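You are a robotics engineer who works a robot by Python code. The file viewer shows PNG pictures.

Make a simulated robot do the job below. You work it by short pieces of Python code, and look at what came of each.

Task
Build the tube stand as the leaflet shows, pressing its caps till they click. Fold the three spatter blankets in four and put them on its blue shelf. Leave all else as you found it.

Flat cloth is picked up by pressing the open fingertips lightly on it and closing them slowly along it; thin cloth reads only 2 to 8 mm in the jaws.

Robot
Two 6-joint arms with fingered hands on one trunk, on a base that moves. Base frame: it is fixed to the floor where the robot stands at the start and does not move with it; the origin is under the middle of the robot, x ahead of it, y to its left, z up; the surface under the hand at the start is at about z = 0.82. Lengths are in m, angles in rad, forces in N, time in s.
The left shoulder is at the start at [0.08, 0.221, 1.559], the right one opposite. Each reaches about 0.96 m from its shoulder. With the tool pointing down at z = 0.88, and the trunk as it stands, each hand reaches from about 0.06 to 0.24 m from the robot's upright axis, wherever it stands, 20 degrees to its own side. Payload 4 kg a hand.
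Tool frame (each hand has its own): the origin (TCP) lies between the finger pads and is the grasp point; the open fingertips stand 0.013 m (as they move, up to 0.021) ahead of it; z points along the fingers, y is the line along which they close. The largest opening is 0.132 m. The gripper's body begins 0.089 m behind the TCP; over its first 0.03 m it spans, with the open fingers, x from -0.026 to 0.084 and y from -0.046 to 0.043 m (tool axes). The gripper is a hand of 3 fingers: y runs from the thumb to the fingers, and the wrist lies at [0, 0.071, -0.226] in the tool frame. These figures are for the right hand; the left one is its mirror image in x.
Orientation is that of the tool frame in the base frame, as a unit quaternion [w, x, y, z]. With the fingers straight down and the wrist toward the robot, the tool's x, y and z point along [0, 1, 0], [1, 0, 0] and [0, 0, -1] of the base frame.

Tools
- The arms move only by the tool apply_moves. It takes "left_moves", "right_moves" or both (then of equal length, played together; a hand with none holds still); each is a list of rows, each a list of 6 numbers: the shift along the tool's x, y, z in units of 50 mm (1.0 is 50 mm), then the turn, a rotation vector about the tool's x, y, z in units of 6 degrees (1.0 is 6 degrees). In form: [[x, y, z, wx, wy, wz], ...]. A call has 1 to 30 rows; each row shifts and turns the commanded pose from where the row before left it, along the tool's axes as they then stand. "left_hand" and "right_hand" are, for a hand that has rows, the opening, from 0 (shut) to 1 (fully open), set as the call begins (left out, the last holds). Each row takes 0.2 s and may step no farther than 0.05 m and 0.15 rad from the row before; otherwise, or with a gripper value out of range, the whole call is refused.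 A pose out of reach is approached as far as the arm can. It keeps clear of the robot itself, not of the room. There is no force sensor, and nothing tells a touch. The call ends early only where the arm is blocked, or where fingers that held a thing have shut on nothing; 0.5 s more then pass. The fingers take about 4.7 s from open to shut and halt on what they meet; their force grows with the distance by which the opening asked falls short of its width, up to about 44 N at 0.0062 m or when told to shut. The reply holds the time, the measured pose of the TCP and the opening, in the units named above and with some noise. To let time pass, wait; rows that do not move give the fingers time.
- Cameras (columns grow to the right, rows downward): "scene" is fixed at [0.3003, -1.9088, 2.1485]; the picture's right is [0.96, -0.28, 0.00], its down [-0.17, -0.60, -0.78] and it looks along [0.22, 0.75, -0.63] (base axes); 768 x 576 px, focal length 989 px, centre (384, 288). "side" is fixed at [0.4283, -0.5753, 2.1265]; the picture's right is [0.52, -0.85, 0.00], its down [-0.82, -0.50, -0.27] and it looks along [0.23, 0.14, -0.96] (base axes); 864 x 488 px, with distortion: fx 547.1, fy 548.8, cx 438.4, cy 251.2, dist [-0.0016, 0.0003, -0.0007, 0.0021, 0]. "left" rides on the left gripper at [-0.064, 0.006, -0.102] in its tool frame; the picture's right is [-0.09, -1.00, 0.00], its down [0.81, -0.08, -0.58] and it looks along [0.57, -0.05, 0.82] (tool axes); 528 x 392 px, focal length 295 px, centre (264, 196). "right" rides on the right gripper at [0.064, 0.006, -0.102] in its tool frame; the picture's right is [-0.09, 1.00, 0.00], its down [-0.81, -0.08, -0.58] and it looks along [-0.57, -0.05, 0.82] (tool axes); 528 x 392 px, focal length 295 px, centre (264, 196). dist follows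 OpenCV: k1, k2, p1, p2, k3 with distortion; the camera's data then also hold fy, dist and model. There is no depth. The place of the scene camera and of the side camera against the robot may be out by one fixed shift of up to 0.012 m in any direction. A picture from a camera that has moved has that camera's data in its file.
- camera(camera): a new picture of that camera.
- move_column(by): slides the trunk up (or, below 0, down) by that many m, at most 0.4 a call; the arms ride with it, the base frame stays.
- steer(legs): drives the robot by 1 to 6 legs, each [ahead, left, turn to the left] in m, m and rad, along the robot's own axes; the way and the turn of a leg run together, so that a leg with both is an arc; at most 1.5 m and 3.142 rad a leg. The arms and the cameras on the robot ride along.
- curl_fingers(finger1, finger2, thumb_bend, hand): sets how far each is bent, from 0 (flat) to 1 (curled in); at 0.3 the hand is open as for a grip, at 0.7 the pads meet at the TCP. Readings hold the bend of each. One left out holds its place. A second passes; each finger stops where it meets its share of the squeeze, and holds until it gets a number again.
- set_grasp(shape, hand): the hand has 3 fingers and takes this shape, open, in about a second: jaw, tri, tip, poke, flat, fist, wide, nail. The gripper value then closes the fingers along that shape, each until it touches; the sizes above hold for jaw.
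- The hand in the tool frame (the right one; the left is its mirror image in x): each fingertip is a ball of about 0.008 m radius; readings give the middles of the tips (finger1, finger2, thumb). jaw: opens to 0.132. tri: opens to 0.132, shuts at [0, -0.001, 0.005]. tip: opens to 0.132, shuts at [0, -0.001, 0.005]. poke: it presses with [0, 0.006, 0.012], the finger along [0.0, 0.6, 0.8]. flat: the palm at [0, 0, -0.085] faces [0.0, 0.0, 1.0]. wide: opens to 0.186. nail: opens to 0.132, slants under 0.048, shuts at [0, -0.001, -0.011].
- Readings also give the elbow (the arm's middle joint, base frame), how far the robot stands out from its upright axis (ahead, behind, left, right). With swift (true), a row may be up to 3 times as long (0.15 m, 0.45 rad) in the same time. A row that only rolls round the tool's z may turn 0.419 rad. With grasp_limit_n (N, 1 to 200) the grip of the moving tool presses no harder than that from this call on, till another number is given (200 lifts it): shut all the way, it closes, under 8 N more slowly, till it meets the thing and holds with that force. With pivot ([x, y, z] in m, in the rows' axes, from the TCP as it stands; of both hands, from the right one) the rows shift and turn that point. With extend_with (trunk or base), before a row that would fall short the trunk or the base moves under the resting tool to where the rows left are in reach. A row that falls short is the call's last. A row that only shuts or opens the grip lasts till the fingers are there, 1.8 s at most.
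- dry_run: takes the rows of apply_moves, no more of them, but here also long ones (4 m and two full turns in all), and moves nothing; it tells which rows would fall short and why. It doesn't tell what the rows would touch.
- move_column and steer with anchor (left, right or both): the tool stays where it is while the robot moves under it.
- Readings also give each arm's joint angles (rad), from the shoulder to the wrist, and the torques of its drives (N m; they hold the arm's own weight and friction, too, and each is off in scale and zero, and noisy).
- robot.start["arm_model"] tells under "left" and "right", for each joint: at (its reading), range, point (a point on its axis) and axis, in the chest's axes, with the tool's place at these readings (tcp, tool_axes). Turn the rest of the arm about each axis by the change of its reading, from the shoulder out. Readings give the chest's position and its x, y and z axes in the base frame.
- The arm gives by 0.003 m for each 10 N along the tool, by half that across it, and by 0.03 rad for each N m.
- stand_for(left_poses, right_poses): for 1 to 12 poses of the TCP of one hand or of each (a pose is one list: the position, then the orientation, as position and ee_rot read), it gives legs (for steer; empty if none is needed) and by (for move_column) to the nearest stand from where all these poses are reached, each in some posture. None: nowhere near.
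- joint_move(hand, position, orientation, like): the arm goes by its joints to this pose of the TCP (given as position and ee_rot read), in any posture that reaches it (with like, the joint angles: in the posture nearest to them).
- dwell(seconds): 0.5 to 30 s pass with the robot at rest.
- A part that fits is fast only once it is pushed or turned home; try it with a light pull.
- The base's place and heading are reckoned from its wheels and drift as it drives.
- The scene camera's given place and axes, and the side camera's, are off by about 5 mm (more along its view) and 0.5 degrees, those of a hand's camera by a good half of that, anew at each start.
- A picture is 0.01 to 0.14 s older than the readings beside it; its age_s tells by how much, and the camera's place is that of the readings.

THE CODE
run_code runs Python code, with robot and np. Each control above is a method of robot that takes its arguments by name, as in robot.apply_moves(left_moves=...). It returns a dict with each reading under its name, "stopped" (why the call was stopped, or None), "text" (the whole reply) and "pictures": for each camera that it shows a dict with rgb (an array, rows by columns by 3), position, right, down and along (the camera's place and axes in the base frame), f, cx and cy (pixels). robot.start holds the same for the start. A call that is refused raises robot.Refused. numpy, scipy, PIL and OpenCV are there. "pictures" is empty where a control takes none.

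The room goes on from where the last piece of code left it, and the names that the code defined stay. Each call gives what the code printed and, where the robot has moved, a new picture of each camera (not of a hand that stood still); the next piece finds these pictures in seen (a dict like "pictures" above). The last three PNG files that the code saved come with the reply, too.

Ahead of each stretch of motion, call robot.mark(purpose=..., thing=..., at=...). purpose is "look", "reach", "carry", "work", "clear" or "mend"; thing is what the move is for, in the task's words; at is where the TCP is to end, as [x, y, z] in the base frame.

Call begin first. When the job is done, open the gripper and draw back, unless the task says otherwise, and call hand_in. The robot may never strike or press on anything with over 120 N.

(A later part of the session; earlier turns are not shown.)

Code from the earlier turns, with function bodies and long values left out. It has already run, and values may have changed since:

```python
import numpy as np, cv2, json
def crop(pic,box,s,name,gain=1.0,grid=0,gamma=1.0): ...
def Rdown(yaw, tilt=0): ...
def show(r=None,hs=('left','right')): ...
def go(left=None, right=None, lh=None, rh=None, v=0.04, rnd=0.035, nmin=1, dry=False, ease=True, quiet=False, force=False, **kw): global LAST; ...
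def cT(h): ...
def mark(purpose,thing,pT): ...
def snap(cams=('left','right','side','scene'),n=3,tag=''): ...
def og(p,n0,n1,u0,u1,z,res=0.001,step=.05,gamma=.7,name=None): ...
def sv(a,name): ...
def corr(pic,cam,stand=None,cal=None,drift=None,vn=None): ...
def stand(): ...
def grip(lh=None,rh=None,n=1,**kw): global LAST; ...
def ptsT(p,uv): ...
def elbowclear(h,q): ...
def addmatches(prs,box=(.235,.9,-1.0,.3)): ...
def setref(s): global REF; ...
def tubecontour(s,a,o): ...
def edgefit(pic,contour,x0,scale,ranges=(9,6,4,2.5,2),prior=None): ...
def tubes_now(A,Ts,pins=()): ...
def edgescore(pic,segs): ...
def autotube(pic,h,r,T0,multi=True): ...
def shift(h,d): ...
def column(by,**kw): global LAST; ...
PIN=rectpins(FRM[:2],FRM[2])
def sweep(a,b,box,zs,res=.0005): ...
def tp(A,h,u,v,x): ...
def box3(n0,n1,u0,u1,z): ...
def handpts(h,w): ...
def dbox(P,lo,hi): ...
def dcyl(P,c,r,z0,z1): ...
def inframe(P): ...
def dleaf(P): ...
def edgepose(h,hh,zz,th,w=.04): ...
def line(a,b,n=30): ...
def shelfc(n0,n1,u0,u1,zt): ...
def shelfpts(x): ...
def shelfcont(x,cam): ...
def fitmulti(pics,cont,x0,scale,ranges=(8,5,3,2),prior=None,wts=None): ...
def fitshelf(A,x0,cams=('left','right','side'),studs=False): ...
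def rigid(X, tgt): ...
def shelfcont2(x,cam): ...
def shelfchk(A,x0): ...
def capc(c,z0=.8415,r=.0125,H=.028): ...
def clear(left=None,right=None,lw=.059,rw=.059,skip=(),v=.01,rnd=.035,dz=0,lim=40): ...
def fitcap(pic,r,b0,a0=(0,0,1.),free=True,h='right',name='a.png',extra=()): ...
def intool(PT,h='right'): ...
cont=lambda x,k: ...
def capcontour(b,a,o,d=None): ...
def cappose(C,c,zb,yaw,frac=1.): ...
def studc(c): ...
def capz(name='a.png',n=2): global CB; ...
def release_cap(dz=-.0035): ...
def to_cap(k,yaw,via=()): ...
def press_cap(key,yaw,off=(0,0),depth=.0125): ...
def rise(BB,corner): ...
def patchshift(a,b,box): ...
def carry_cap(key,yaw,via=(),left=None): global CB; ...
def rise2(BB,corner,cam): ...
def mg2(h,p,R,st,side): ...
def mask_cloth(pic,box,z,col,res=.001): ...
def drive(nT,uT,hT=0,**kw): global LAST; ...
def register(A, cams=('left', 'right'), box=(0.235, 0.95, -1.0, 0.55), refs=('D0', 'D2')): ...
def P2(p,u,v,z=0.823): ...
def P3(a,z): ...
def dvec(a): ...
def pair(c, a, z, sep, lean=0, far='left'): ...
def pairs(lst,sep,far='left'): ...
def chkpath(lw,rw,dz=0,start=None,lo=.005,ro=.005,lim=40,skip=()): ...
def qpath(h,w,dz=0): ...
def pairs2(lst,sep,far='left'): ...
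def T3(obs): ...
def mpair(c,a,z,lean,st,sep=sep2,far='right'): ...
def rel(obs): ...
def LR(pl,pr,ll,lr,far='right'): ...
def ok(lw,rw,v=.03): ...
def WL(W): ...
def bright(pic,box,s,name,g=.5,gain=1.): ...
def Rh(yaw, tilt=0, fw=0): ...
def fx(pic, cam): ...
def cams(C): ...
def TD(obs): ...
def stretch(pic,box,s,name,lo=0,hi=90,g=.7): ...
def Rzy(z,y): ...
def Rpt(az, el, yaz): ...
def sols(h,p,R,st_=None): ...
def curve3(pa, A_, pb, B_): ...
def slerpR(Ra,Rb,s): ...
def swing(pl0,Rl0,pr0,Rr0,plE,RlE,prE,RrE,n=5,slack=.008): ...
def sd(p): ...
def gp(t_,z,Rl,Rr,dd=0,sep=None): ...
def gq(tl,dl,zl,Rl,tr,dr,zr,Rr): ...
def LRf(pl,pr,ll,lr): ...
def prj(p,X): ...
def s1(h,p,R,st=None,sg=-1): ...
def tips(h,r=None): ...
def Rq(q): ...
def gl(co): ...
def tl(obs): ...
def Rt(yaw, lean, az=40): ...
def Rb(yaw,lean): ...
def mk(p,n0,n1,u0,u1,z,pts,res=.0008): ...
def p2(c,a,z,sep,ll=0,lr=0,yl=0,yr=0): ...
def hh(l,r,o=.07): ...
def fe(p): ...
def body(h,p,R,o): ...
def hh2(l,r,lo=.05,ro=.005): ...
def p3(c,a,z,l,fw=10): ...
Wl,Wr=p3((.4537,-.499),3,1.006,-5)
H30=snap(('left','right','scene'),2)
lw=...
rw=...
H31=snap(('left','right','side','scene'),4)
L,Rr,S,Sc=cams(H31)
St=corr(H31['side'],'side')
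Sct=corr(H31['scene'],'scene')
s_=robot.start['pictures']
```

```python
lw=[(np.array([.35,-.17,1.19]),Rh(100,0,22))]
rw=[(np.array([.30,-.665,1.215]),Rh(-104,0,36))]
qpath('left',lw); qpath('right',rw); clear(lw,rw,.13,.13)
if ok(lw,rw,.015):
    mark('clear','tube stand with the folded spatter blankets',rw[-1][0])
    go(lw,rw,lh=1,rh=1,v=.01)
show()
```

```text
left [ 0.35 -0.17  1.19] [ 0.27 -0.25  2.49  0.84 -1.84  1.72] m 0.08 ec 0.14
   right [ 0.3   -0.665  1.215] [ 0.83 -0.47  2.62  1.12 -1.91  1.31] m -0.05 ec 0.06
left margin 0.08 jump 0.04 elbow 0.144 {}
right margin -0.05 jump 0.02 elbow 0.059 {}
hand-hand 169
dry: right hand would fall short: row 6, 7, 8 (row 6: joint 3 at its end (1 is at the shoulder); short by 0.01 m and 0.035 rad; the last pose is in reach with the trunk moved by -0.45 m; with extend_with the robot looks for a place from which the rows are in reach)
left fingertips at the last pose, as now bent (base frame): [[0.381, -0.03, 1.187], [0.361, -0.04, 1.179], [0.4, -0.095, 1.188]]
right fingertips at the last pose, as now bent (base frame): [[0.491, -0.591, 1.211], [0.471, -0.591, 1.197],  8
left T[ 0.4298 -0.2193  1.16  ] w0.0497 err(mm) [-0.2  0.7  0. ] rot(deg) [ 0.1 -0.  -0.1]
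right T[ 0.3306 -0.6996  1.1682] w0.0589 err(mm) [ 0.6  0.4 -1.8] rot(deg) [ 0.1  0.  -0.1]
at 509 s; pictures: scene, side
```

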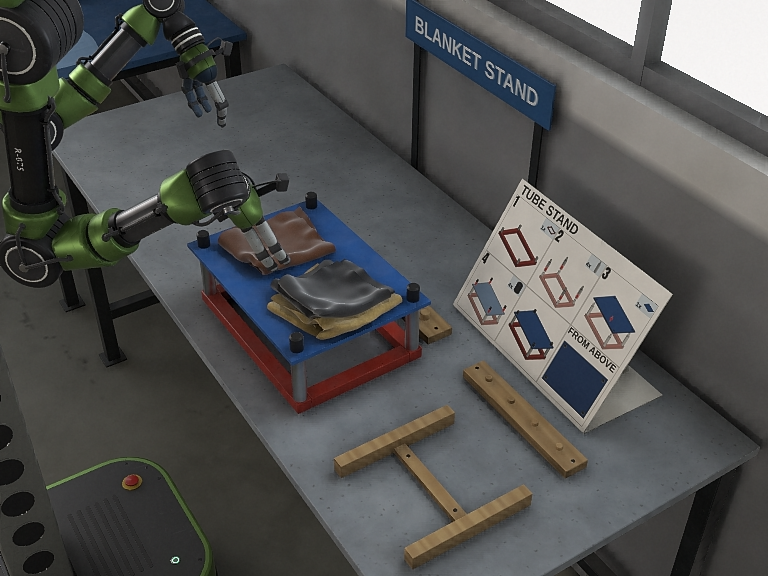

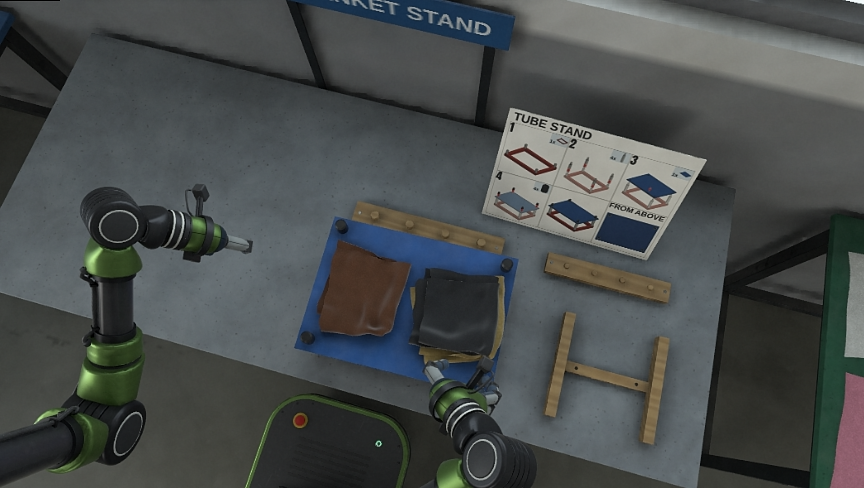

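```python
s0=stand()
mark('clear','tube stand with the folded spatter blankets',cT('right')[0]-[.10,0,0])
grip(1,1)
drive(s0[0]-.10,s0[1],s0[2])
HF=snap(('side','scene'),4)
crop(HF['side'],(280,195,530,405),4,'a.png',gamma=.55)
crop(HF['scene'],(170,170,450,420),3.6,'b.png',gamma=.6)
```

```text
left T[ 0.43   -0.2193  1.16  ] w0.1310 err(mm) [0.  0.7 0. ] rot(deg) [ 0.1  0.1 -0.1]
right T[ 0.3306 -0.6995  1.1682] w0.1307 err(mm) [ 0.6  0.5 -1.8] rot(deg) [ 0.1  0.  -0.1]
left T[ 0.3292 -0.2199  1.159 ] w0.1310 err(mm) [0. 0. 0.] rot(deg) [0. 0. 0.]
right T[ 0.2297 -0.7002  1.1674] w0.1307 err(mm) [0. 0. 0.] rot(deg) [0. 0. 0.]
[-0.152  -0.3877  0.0155  1.5843]
at 512 s; pictures: scene, right, left, side, a.png, b.png
```

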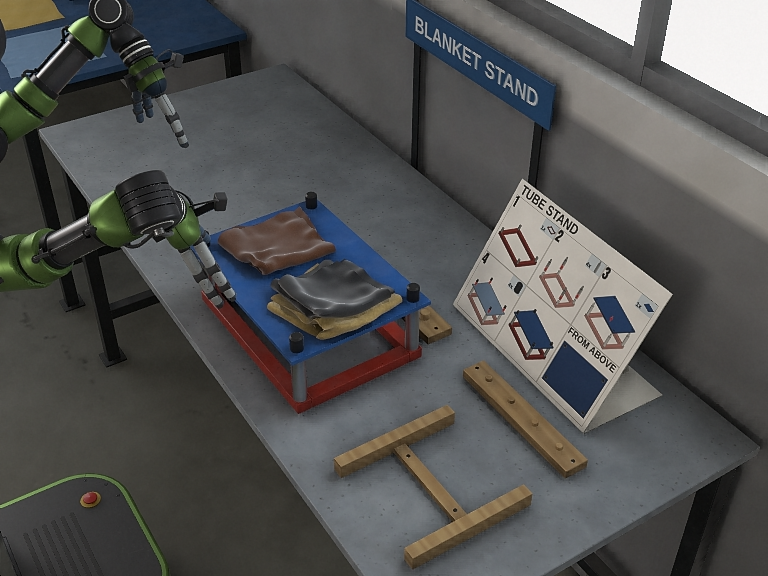

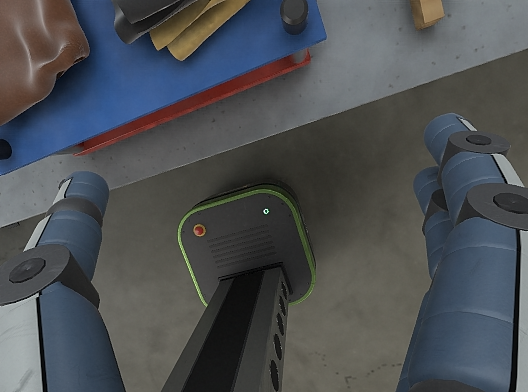

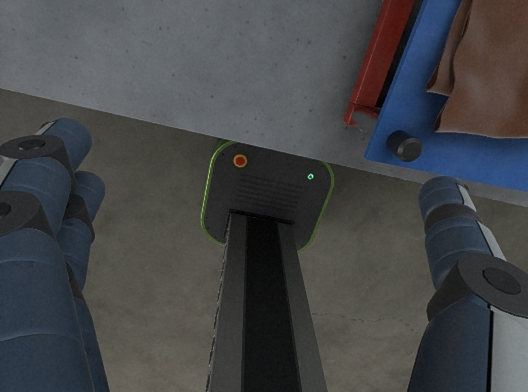

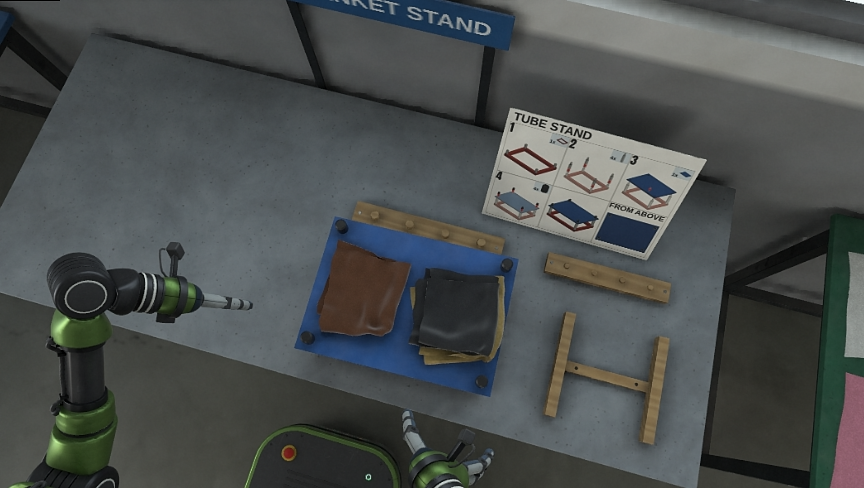

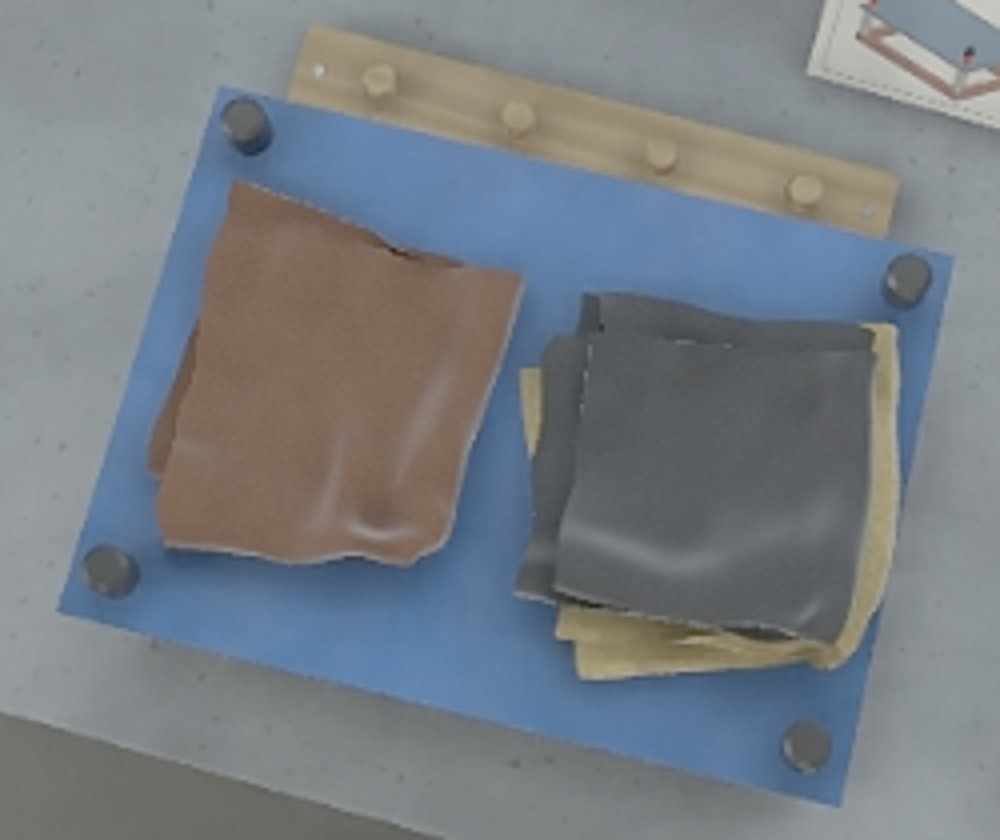

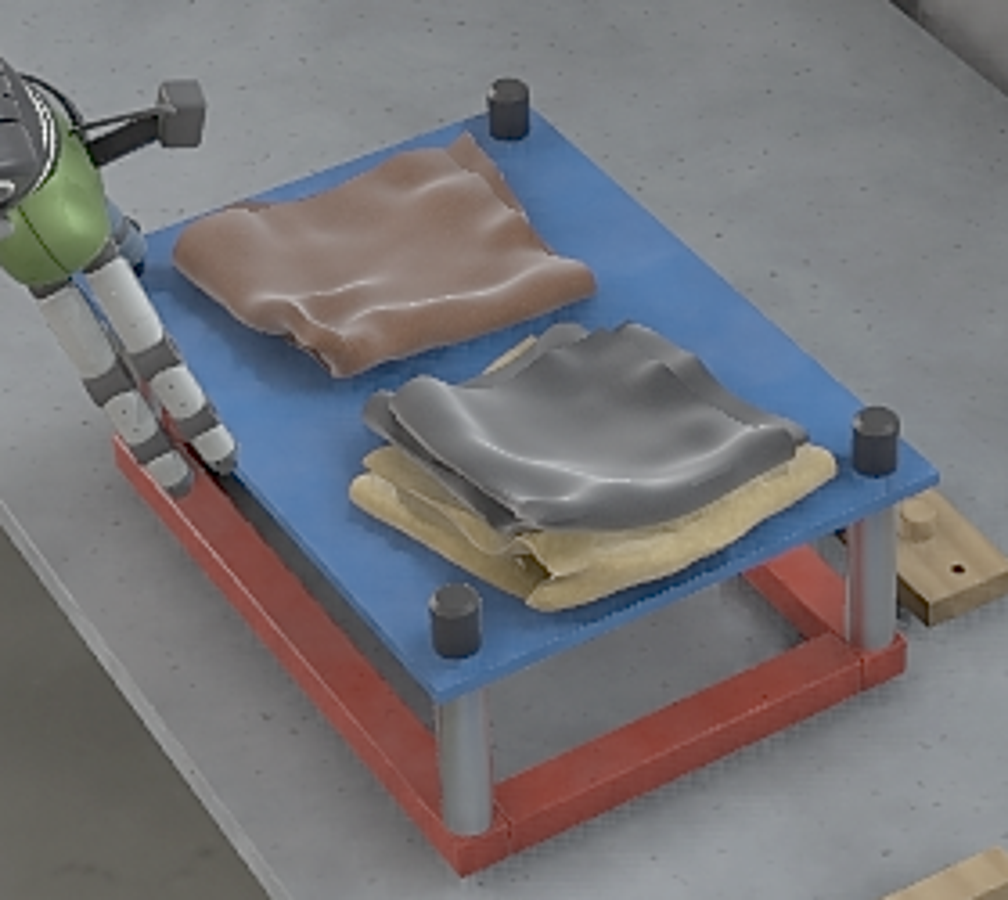

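Request:
hand_in()

```text
Handed in.
```

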